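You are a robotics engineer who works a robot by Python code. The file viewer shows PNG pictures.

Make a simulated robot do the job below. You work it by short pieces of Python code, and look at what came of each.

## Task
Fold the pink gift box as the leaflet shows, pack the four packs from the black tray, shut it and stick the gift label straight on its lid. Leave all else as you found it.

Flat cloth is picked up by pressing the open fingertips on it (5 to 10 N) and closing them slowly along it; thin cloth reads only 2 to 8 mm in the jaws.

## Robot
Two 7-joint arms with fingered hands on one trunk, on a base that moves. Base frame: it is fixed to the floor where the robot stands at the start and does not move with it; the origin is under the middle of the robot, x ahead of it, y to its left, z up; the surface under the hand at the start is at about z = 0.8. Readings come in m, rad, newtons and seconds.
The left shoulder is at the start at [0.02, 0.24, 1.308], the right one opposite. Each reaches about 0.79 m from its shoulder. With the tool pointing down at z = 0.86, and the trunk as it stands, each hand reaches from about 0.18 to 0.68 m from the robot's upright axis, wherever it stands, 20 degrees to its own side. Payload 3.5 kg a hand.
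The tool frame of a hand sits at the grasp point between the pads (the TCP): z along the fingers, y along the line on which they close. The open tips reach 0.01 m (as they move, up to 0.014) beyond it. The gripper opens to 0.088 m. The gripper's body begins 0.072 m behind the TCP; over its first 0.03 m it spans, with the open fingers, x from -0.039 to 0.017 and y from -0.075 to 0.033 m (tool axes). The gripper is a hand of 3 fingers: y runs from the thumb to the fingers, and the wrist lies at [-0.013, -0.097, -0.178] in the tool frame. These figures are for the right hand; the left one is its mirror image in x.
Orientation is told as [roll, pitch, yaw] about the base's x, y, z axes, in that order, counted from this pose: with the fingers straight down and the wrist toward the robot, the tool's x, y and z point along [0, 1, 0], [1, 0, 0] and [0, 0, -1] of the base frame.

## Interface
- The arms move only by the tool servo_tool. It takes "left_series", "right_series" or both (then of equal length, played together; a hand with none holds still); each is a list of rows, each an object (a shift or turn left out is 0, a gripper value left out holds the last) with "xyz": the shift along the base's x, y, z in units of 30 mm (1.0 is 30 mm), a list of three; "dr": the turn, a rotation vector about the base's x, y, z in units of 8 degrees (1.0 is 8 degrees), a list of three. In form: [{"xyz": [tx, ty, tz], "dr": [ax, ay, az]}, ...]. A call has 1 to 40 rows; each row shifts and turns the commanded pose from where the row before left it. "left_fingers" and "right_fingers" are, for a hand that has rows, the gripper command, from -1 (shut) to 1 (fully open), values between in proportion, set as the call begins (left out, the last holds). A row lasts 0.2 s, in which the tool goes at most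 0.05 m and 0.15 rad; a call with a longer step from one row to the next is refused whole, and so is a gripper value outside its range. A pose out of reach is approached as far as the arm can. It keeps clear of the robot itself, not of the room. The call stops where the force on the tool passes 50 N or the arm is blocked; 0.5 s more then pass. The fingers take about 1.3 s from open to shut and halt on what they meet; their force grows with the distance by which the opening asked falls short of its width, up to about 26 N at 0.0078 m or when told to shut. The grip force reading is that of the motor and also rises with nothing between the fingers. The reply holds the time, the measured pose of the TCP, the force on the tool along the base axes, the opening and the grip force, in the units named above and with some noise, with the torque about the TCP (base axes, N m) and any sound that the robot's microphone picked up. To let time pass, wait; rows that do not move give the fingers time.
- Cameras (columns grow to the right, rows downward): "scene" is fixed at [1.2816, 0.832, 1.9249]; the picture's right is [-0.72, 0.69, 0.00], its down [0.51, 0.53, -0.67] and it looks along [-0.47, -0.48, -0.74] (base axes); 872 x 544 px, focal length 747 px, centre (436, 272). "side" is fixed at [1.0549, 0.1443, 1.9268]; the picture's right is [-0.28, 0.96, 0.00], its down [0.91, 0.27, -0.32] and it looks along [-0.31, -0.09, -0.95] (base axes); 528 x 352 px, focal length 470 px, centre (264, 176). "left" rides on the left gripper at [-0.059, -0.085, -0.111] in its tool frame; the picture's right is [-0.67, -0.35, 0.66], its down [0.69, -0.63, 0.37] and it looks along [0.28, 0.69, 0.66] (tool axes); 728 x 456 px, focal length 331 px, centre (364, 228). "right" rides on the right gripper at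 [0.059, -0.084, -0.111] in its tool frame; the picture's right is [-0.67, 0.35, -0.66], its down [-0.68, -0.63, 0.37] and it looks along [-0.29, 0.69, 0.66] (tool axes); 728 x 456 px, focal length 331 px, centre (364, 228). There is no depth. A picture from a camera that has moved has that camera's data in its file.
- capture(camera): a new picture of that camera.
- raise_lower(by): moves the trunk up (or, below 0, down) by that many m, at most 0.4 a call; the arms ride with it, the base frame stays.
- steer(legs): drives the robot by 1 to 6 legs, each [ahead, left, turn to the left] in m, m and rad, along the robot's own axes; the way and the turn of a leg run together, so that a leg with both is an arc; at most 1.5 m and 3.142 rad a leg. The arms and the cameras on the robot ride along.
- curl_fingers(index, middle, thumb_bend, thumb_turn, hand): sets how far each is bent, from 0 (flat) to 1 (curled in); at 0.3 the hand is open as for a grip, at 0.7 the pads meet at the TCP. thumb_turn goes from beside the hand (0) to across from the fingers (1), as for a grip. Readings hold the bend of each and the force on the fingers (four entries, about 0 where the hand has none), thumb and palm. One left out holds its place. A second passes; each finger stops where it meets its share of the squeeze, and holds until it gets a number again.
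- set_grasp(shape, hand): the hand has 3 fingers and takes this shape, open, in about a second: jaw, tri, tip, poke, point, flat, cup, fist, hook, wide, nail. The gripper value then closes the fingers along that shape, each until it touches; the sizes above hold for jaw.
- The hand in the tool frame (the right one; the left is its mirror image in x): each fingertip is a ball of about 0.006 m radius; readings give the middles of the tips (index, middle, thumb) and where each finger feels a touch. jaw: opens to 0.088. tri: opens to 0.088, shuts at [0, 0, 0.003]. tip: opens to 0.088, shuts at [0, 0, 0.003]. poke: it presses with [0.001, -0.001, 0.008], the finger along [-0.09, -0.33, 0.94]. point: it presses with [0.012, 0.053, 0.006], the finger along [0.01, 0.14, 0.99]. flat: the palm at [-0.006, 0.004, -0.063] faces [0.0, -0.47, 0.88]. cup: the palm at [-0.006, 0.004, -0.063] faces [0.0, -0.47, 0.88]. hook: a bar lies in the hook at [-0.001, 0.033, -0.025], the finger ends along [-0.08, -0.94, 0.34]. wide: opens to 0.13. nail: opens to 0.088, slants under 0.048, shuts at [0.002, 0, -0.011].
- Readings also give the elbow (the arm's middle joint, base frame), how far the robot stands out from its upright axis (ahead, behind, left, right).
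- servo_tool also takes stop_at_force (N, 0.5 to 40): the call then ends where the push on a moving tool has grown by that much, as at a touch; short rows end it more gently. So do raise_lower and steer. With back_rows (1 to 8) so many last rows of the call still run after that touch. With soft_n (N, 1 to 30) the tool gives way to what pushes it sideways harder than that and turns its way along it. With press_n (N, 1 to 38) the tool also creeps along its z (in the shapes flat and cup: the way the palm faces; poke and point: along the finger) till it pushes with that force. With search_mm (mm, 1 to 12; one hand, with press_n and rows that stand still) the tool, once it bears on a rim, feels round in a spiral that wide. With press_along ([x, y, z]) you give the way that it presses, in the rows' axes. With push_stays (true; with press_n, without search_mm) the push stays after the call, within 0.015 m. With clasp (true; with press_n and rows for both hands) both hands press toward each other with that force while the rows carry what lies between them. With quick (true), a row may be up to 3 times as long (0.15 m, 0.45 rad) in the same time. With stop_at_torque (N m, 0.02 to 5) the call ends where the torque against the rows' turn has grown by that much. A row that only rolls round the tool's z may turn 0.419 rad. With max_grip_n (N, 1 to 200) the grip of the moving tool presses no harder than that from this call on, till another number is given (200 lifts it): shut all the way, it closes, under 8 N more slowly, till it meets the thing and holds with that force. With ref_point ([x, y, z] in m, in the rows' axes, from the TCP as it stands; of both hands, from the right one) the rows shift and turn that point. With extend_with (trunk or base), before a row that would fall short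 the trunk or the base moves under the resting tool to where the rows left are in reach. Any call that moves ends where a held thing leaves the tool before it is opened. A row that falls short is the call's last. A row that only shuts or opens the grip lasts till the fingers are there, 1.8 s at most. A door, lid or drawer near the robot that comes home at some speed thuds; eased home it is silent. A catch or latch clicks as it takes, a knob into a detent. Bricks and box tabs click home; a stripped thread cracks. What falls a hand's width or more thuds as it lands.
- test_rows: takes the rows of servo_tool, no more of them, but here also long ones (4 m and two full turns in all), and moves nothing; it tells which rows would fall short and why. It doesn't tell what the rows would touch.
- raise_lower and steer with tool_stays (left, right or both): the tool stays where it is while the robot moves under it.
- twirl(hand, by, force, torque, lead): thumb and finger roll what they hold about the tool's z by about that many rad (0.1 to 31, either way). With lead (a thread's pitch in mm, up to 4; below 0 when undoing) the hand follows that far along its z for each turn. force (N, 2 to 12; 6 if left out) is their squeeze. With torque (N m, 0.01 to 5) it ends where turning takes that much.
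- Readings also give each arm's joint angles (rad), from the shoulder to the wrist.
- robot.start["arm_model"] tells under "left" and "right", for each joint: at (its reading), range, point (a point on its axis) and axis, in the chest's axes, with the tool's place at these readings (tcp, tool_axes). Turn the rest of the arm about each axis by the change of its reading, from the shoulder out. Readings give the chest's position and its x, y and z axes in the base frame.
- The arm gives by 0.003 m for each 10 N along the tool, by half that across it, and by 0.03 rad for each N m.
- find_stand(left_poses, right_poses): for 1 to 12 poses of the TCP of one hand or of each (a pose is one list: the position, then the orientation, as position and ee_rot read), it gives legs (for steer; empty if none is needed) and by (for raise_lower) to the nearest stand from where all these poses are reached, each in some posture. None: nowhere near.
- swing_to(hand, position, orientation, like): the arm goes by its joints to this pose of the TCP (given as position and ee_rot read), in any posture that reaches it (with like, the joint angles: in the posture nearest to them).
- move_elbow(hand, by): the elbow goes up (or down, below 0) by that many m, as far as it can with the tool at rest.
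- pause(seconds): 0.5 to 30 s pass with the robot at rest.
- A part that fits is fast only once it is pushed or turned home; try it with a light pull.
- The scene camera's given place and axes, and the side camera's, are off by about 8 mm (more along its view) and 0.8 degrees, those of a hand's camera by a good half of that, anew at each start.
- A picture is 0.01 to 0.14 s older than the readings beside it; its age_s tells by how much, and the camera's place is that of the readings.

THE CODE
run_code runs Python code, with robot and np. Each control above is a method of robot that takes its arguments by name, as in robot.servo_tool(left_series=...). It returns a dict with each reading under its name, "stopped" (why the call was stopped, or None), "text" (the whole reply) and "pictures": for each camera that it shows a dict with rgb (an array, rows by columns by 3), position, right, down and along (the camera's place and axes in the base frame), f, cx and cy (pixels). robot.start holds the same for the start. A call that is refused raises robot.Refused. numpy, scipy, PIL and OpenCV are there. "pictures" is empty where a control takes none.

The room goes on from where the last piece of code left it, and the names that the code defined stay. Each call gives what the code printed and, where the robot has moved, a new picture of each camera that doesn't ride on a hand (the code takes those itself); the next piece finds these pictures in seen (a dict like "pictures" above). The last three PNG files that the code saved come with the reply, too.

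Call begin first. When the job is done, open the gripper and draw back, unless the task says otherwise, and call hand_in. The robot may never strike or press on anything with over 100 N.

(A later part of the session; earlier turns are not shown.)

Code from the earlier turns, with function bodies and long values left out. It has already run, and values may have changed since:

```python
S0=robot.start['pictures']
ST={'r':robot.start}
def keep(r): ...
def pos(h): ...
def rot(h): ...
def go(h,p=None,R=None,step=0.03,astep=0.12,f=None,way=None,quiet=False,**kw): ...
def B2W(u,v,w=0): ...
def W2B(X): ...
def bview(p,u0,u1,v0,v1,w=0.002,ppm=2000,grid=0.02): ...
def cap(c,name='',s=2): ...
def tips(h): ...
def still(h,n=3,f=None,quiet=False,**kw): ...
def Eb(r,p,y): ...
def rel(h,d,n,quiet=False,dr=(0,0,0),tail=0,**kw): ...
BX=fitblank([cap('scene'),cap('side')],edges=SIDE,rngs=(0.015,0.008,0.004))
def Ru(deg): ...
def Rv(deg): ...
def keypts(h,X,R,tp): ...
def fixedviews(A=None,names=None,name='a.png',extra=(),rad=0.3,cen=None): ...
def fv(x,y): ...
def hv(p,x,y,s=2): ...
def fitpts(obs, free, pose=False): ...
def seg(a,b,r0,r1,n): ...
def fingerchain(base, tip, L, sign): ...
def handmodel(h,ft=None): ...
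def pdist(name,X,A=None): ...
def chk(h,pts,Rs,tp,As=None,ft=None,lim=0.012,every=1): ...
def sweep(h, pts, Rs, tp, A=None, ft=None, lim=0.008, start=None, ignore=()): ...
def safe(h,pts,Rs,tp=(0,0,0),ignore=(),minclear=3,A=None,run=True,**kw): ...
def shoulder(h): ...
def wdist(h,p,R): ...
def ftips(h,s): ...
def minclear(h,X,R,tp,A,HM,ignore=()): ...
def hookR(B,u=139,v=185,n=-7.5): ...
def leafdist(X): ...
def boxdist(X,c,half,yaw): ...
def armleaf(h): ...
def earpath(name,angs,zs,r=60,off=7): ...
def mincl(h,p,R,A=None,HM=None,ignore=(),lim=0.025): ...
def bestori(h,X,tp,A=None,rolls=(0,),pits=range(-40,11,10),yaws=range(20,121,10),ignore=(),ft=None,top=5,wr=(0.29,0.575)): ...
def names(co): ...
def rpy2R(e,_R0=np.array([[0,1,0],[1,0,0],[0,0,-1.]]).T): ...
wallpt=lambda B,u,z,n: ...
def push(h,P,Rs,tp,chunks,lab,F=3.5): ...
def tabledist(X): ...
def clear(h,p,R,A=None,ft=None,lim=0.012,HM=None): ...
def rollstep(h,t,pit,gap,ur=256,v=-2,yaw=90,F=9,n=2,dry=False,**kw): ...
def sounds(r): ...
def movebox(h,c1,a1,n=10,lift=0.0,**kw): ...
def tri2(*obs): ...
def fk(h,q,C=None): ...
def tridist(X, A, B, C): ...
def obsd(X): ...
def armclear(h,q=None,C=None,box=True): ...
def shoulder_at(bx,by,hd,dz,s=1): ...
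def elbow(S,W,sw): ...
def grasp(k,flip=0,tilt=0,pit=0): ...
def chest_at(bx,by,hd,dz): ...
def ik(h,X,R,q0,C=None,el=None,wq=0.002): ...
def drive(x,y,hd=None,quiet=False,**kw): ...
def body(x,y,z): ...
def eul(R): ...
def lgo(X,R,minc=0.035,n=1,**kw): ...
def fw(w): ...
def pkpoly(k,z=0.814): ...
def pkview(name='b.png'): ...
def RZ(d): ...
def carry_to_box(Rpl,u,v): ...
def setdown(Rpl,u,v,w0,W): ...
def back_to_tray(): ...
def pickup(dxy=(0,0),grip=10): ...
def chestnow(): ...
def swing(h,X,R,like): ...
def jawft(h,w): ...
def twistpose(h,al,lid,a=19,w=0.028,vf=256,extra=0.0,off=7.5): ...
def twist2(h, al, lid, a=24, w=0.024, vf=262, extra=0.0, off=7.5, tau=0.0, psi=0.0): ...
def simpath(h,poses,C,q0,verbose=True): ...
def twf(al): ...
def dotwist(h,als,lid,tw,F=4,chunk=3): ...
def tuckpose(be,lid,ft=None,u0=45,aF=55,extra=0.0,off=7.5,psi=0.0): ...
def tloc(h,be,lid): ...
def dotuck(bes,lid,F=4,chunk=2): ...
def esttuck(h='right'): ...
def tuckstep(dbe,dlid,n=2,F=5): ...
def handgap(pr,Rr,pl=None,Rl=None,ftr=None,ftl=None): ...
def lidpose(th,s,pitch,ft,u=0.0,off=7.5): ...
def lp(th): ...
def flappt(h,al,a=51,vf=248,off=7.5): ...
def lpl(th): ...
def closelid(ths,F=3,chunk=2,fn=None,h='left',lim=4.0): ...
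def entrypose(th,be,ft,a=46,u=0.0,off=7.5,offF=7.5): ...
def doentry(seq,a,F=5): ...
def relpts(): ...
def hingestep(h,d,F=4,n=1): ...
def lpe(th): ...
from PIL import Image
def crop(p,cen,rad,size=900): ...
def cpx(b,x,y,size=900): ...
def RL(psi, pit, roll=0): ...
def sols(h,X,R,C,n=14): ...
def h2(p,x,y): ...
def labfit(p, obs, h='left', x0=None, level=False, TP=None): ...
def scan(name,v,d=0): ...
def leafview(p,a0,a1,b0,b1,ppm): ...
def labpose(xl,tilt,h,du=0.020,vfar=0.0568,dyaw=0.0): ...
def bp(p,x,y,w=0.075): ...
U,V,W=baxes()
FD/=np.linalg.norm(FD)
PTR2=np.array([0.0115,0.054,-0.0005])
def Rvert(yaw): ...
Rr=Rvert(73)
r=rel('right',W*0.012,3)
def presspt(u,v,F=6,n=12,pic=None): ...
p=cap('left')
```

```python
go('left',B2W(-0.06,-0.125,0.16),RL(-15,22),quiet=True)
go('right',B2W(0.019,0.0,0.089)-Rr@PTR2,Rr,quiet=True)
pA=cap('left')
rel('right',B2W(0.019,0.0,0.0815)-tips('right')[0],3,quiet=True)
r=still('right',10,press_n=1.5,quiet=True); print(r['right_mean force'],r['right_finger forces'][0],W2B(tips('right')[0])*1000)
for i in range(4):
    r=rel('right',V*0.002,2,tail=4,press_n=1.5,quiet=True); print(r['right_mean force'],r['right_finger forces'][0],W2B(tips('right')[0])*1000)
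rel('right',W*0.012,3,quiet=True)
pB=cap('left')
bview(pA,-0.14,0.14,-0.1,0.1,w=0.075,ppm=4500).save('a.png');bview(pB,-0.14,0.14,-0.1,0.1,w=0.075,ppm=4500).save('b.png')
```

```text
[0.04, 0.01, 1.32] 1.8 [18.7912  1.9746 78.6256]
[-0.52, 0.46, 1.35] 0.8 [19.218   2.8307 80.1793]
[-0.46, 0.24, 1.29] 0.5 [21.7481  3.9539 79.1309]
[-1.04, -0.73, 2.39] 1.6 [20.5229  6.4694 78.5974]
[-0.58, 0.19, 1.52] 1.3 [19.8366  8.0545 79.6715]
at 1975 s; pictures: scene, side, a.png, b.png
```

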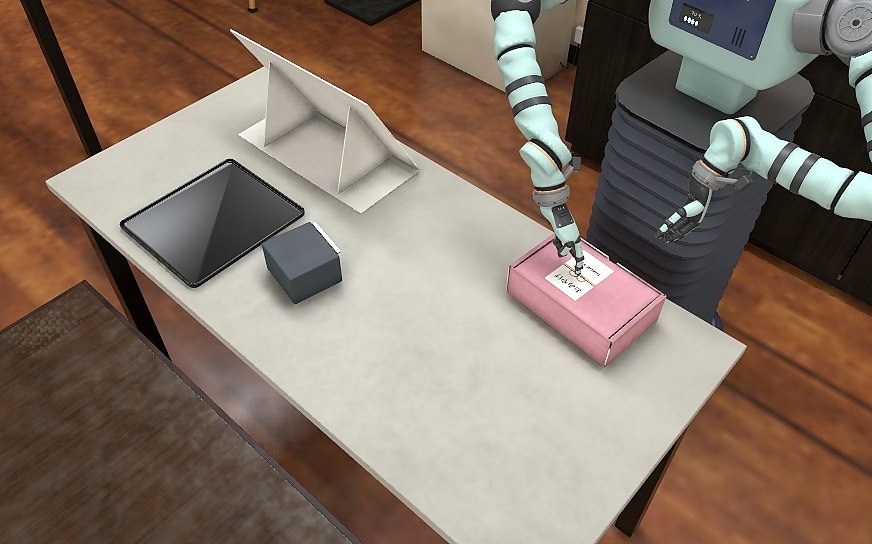

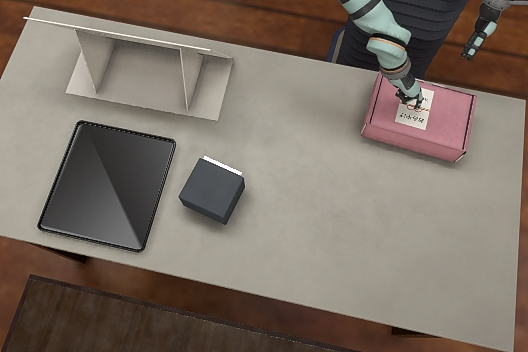

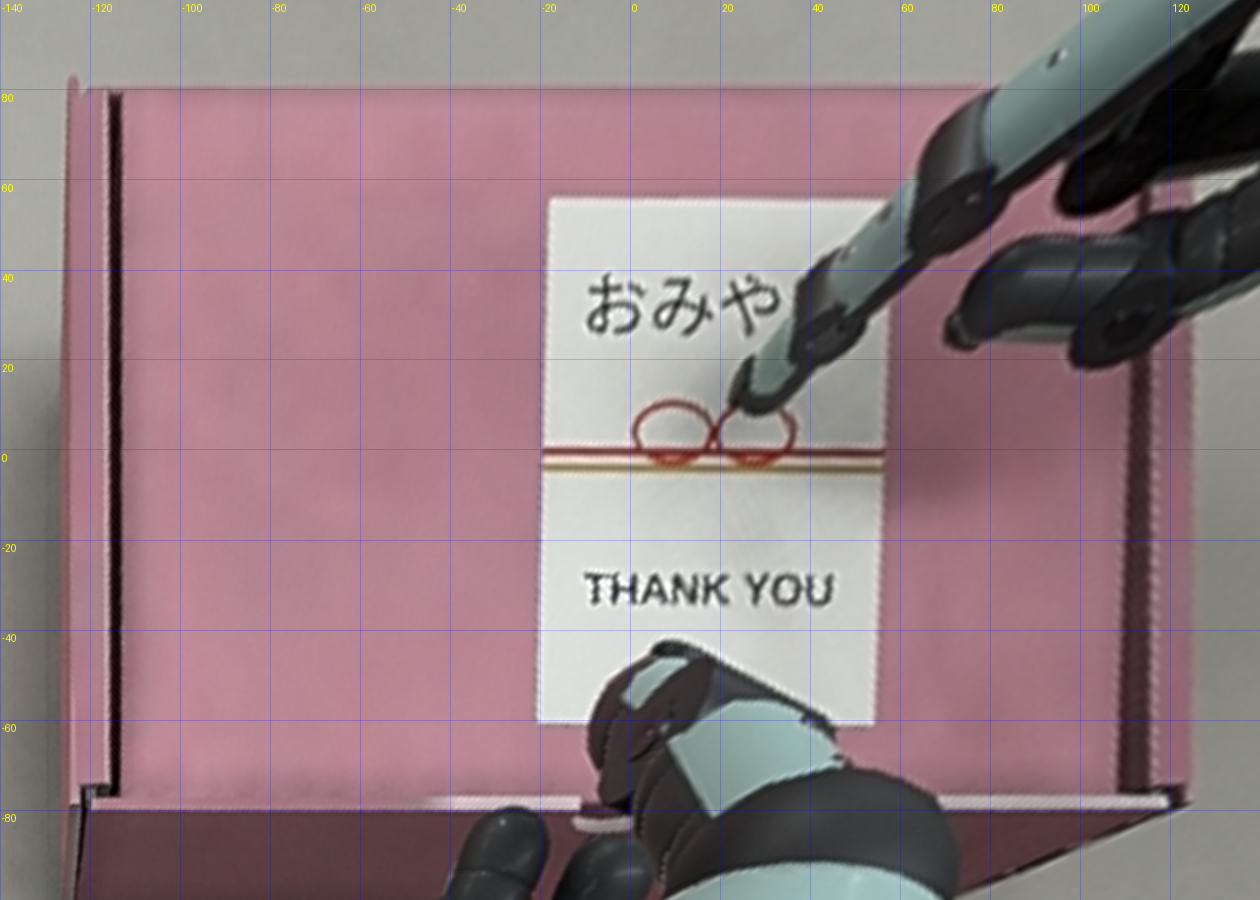

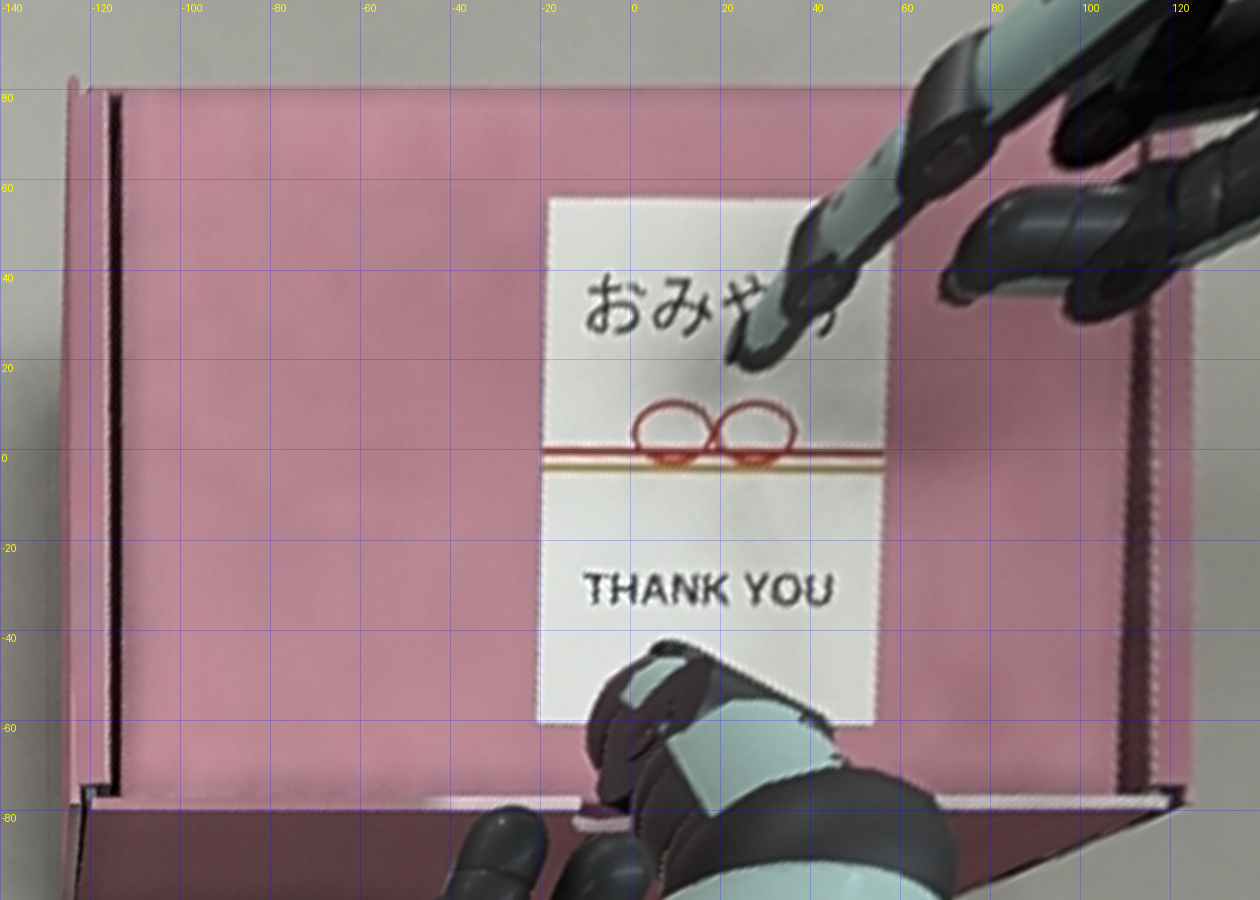

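```python
Rt_=Eb(0,-20,73); print(Rt_@FD)
go('right',B2W(0.012,-0.015,0.105)-Rt_@PTR2,Rt_,quiet=True)
print([W2B(t)*1000 for t in tips('right')])
go('right',B2W(0.012,-0.015,0.089)-Rt_@PTR2,Rt_,quiet=True)
rel('right',B2W(0.012,-0.015,0.081)-tips('right')[0],3,quiet=True)
r=still('right',10,press_n=2,press_along=[0,0,-1],quiet=True); print(r['right_mean force'],r['right_finger forces'],W2B(tips('right')[0])*1000)
for i in range(4):
    r=rel('right',V*0.0025,2,tail=4,press_n=2,press_along=[0,0,-1],quiet=True); print(r['right_mean force'],r['right_finger forces'],W2B(tips('right')[0])*1000)
rel('right',W*0.015,3,quiet=True)
pC=cap('left')
bview(pC,-0.14,0.14,-0.1,0.1,w=0.075,ppm=4500).save('b.png')
```

```text
[ 0.1405  0.4488 -0.8825]
[array([ 16.3104, -15.2589, 105.2177]), array([ 89.874 , -19.0107, 131.3017]), array([ 44.9134, -27.8511, 117.1135])]
[0.17, -0.06, 0.75] [1.8, 0.0, 0.0, 0.0, 0.0, 0.1] [ 12.4985 -16.3712  78.3132]
[-0.82, 0.32, 2.2] [2.1, 0.0, 0.0, 0.0, 0.0, 0.1] [ 12.8355 -14.4632  78.2132]
[-0.38, 0.42, 1.9] [3.2, 0.1, 0.1, 0.0, 0.0, 0.0] [ 12.8528 -10.8673  78.1631]
[-1.26, 0.08, 2.48] [2.2, 0.0, 0.0, 0.1, 0.0, 0.1] [13.2355 -9.1434 77.5534]
[-0.56, -0.04, 2.07] [1.7, 0.0, 0.1, 0.1, 0.0, 0.0] [12.1994 -6.6968 78.2461]
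at 1988 s; pictures: scene, side, b.png
```

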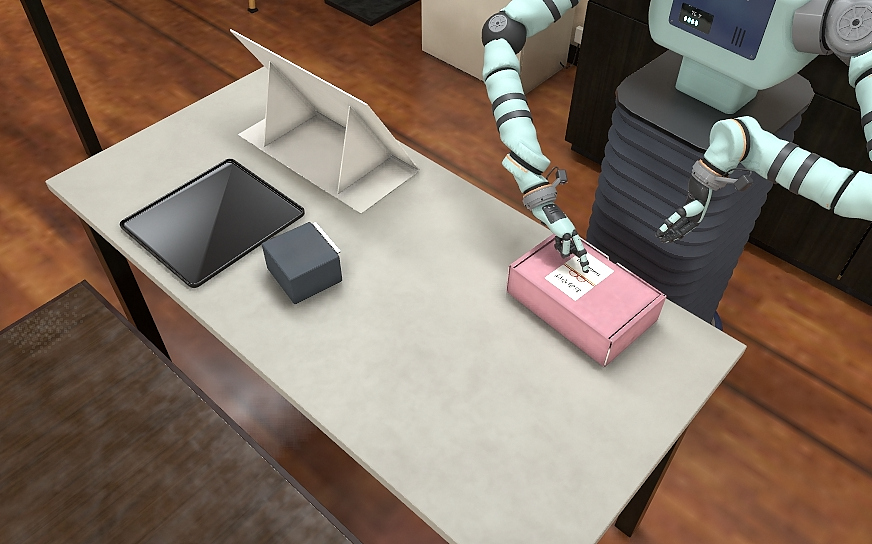

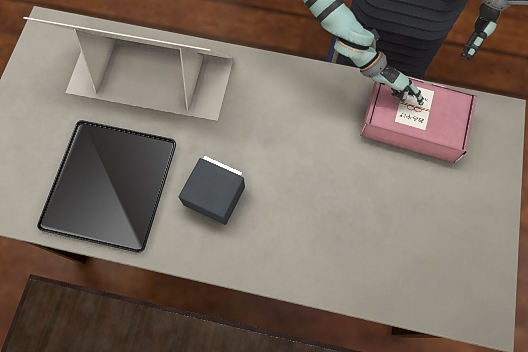

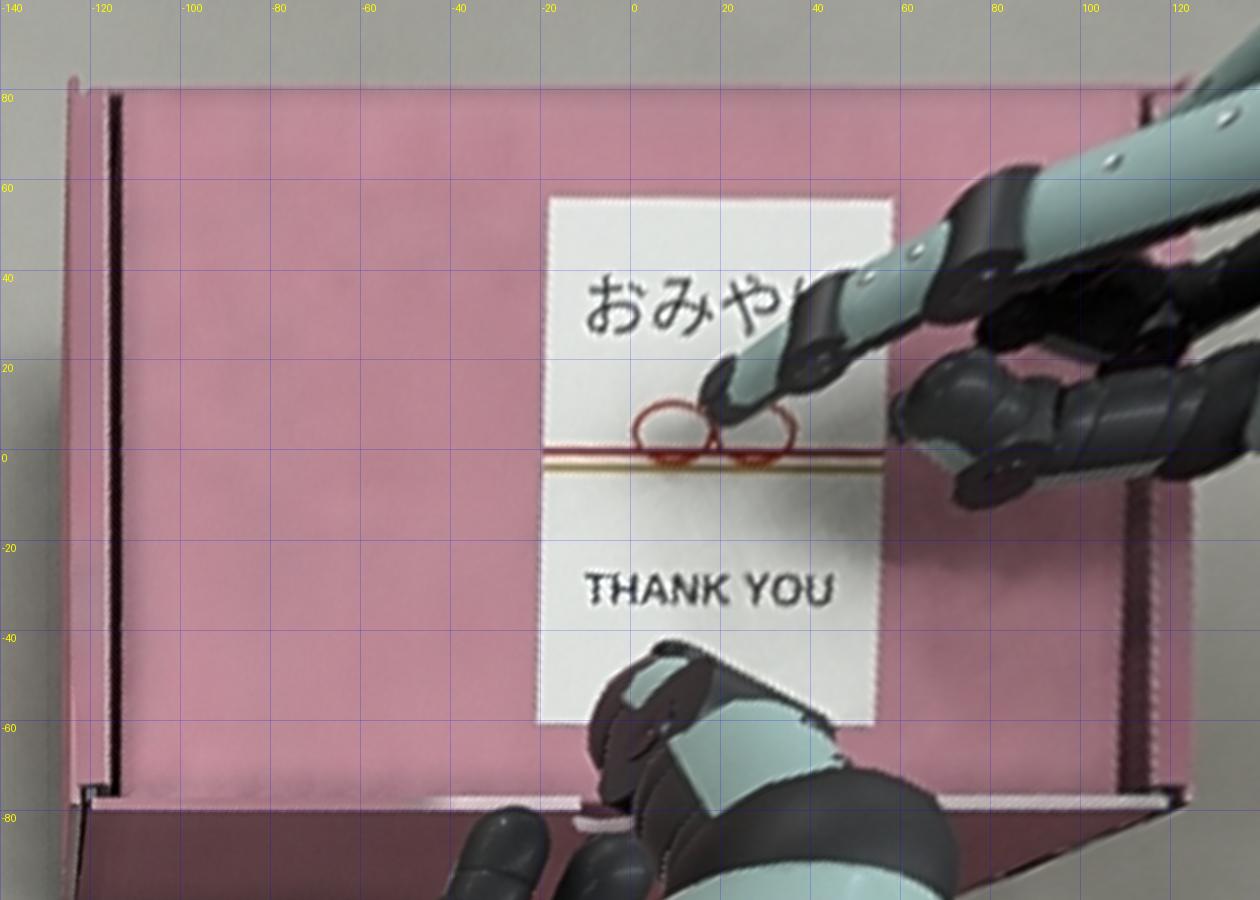

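```python
go('right',B2W(0.019,-0.01,0.105)-Rr@PTR2,Rr,quiet=True)
go('right',B2W(0.049,-0.050,0.089)-Rr@PTR2,Rr,quiet=True)
rel('right',B2W(0.049,-0.050,0.079)-tips('right')[0],3,quiet=True)
r=still('right',10,press_n=3,quiet=True)
sg=1
for i in range(5):
    r=rel('right',V*0.094*sg,19,press_n=3,quiet=True); print(r['right_wrist_force'],r['right_finger forces'][0],W2B(tips('right')[0])*1000,r['stopped'],sounds(r))
    sg=-sg
    if r['stopped']: break
    if i<4: r=rel('right',-U*0.0148,4,press_n=3,quiet=True)
rel('right',W*0.03,3,quiet=True)
go('right',B2W(0.17,-0.04,0.17)-Rr@PTR2,Rr,quiet=True)
pD=cap('left','a.png')
bview(pD,-0.14,0.14,-0.1,0.1,w=0.075,ppm=4500).save('b.png')
```

```text
[-2.7, 0.0, 5.7] 4.8 [49.4435 42.1681 79.4121] None []
[0.1, 0.7, 1.6] 1.4 [ 32.8944 -48.7188  79.2457] None []
[-1.7, -0.4, 3.4] 3.3 [17.2552 42.1239 81.2345] None []
[1.5, -0.3, 4.1] 3.5 [  4.7167 -48.9679  76.5736] None []
[-1.7, 1.2, 3.2] 3.9 [-11.9418  43.0712  79.0757] None []
at 2024 s; pictures: scene, side, a.png, b.png
```

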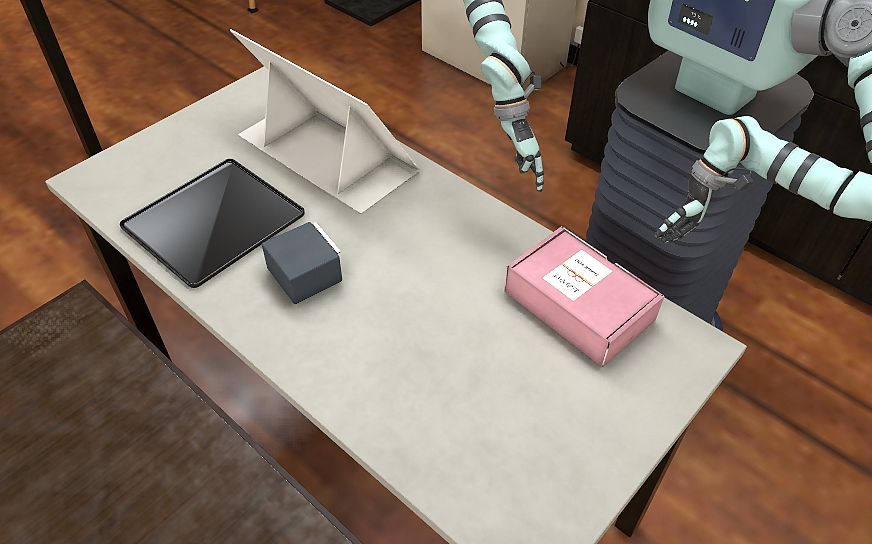

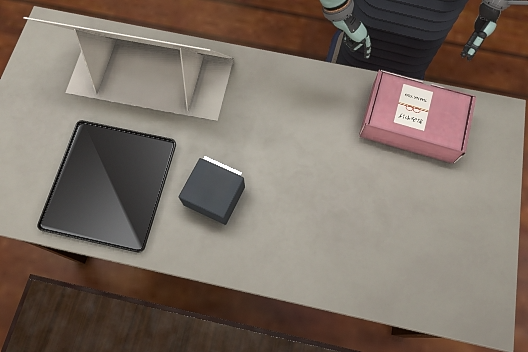

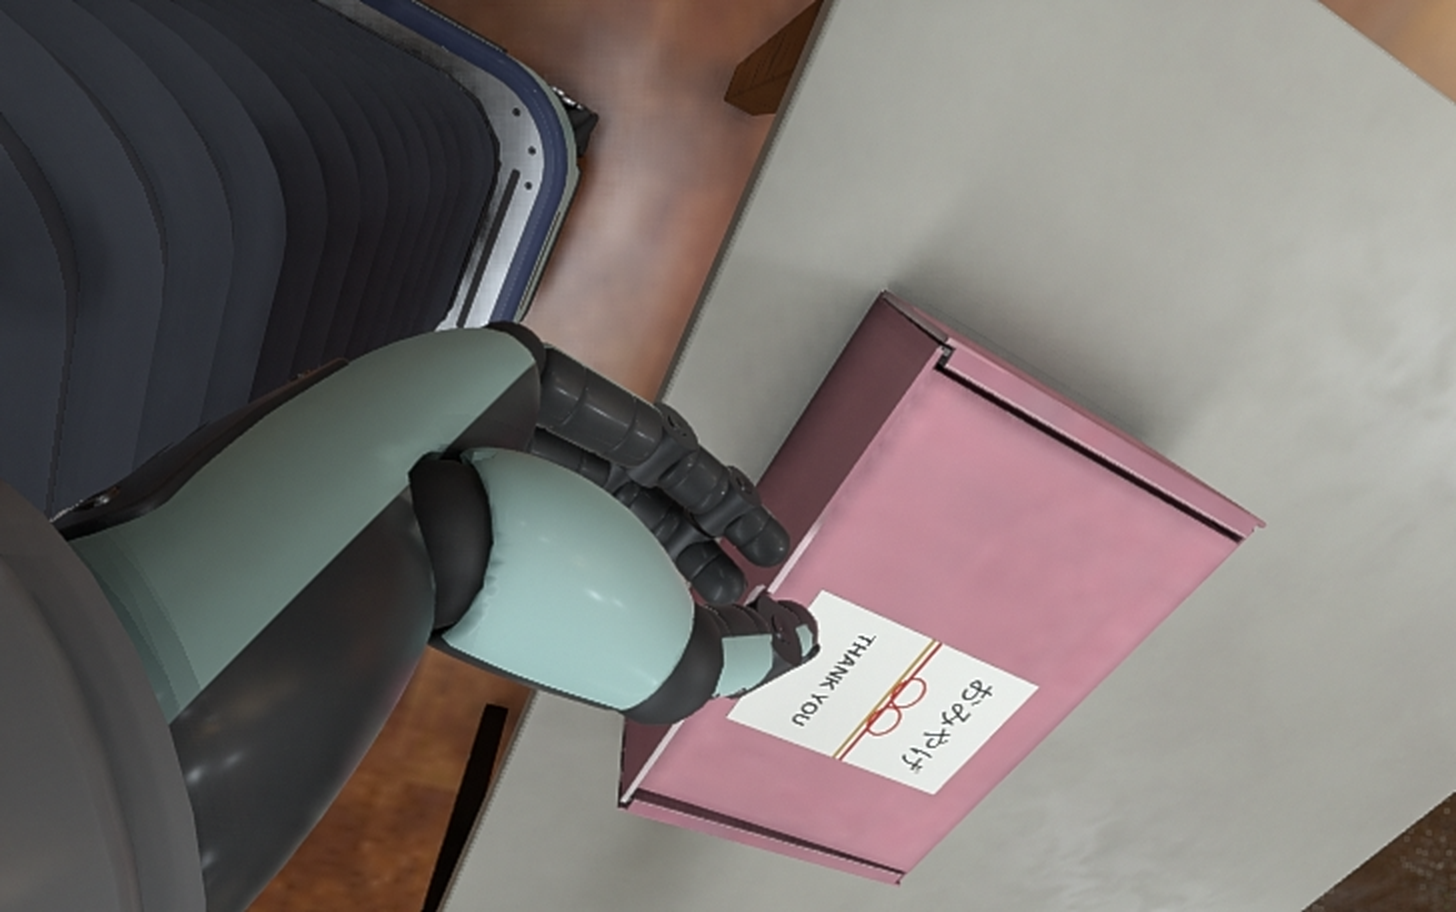

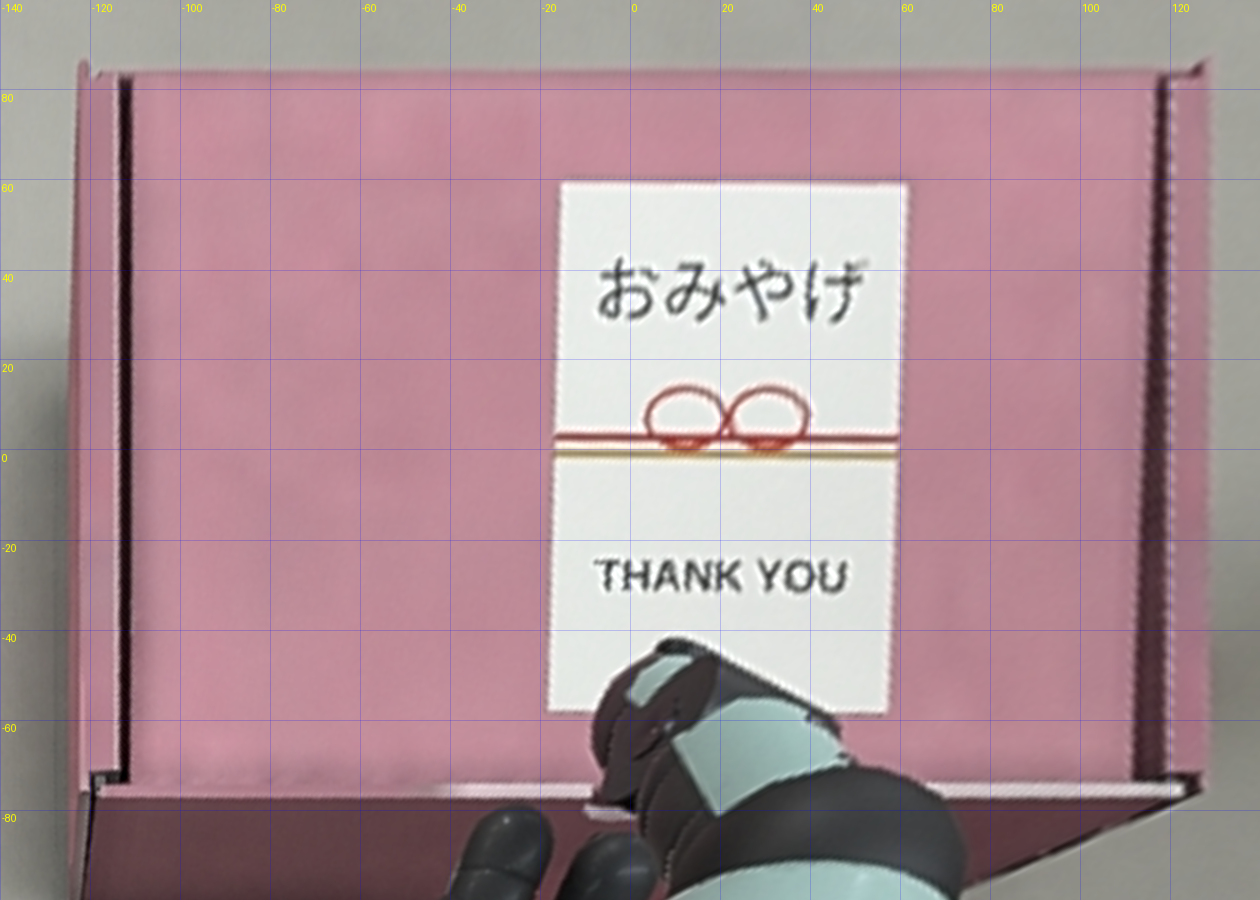

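```python
BX['c']=BX['c']+U*0.003+V*0.003
go('right',np.array([0.36,0.08,1.02]),Eb(0,0,30),quiet=True)
keep(robot.set_grasp(shape='jaw',hand='right'))
go('left',B2W(0.05,-0.12,0.20),RL(-2,25),f=1,max_grip_n=200,quiet=True)
still('left',5,quiet=True)
pE=cap('left','a.png')
bview(pE,-0.14,0.14,-0.1,0.1,w=0.074,ppm=4500).save('b.png')
drive(-0.20,0.25,0.0)
keep(robot.pause(seconds=10))
r=ST['r']; print(r['left_gripper_width'],r['right_gripper_width'],pos('left'),pos('right'),sounds(r),r['stops so far'])
print(type(S0), [k for k in S0])
a=Image.fromarray(np.asarray(S0['scene']['rgb']).astype(np.uint8)); b=Image.fromarray(np.asarray(cap('scene')['rgb']).astype(np.uint8))
im=Image.new('RGB',(1744,544)); im.paste(a,(0,0)); im.paste(b,(872,0)); im.save('c.png')
```

```text
base [-0.1976, 0.2462, -0.002] stopped None stands out [0.474, 0.255, 0.371, 0.567] []
0.081 0.0824 [0.1641 0.2862 1.0026] [0.2112 0.0381 1.0201] [] 1, the hardest at 52 N
<class 'dict'> ['scene', 'right', 'left', 'side']
at 2045 s; pictures: scene, side, a.png, b.png, c.png
```

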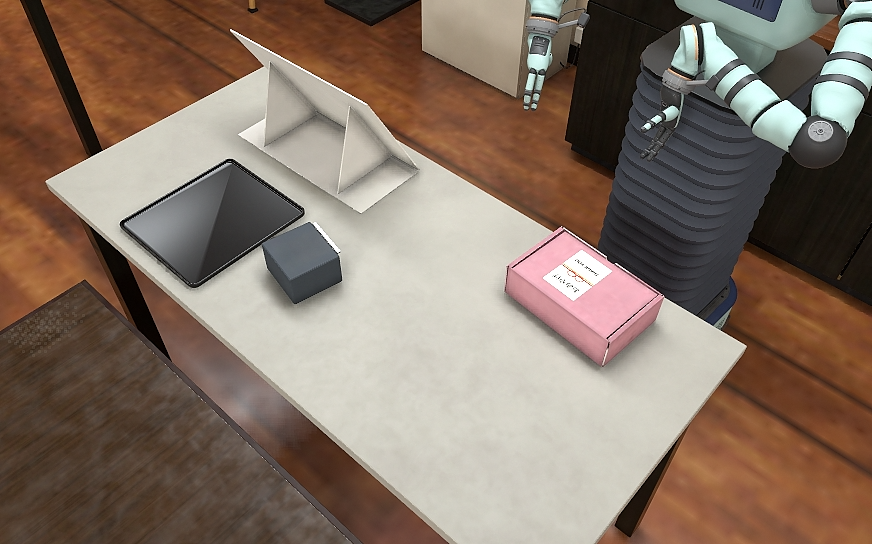

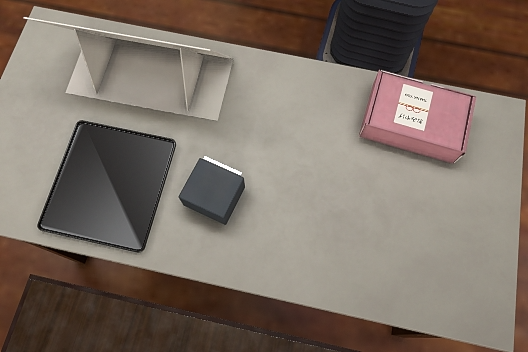

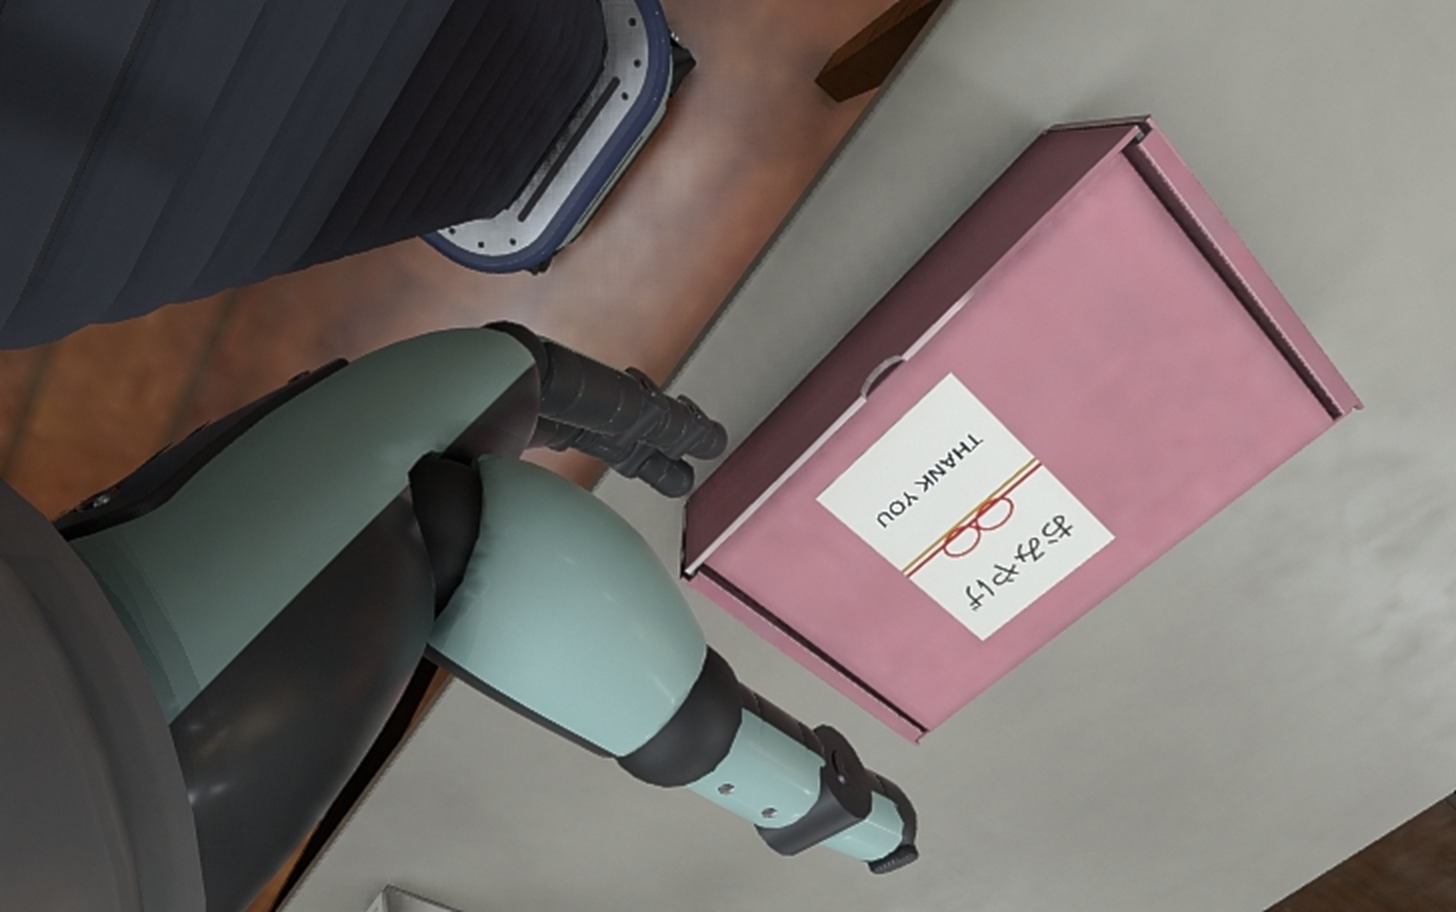

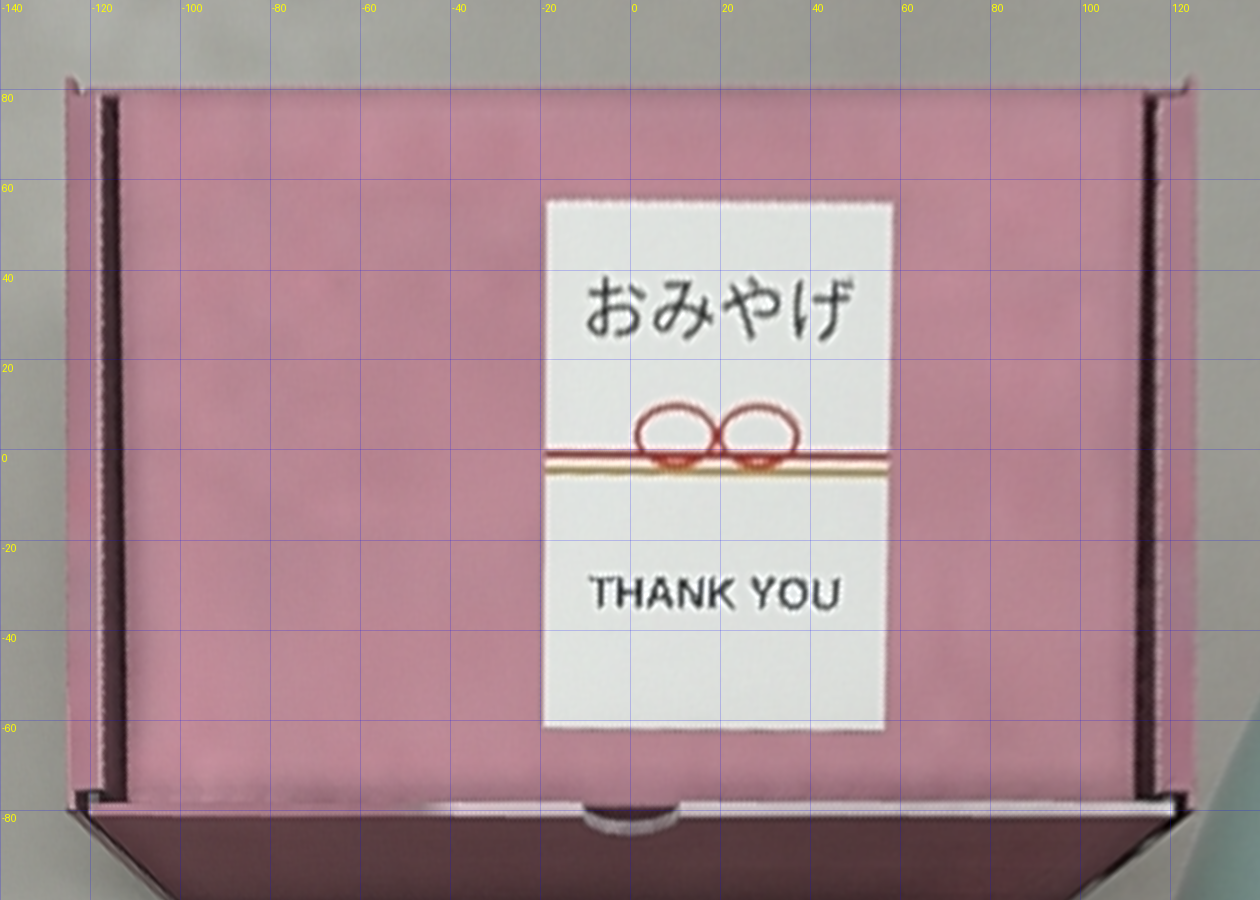

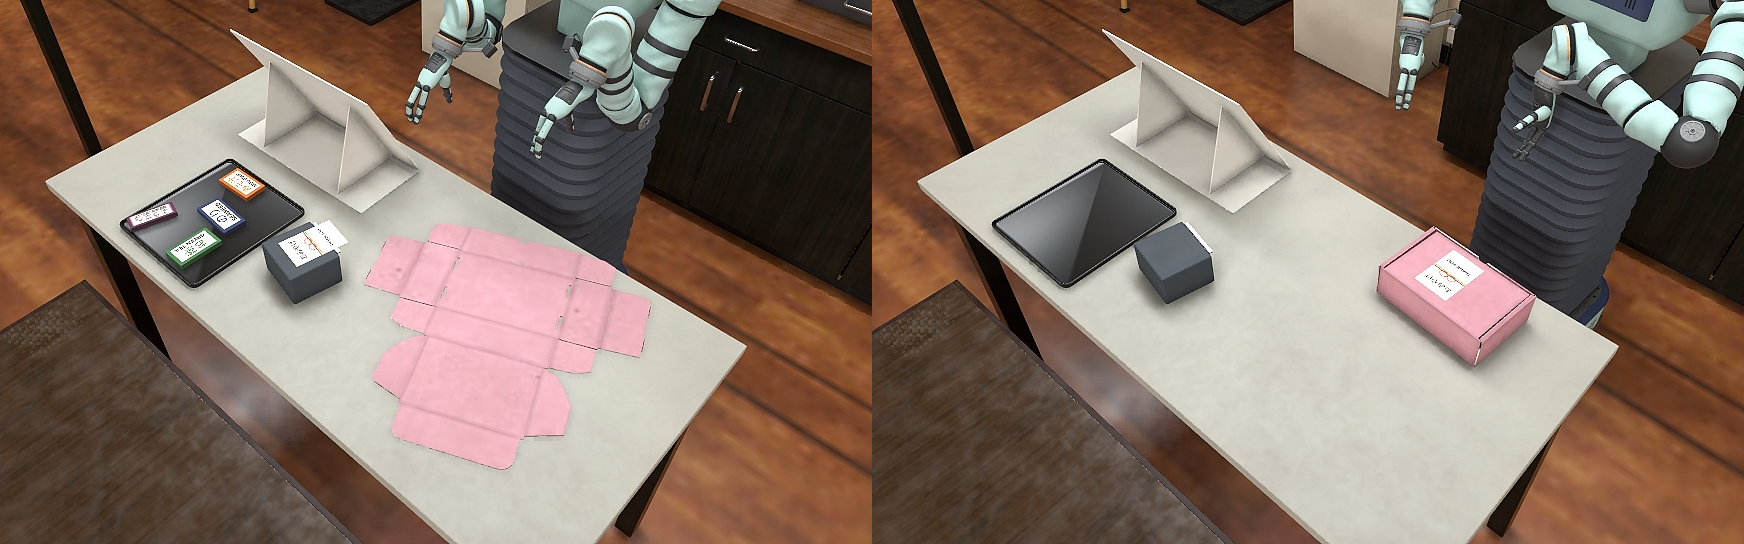

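Request:
hand_in()

```text
Handed in.
```

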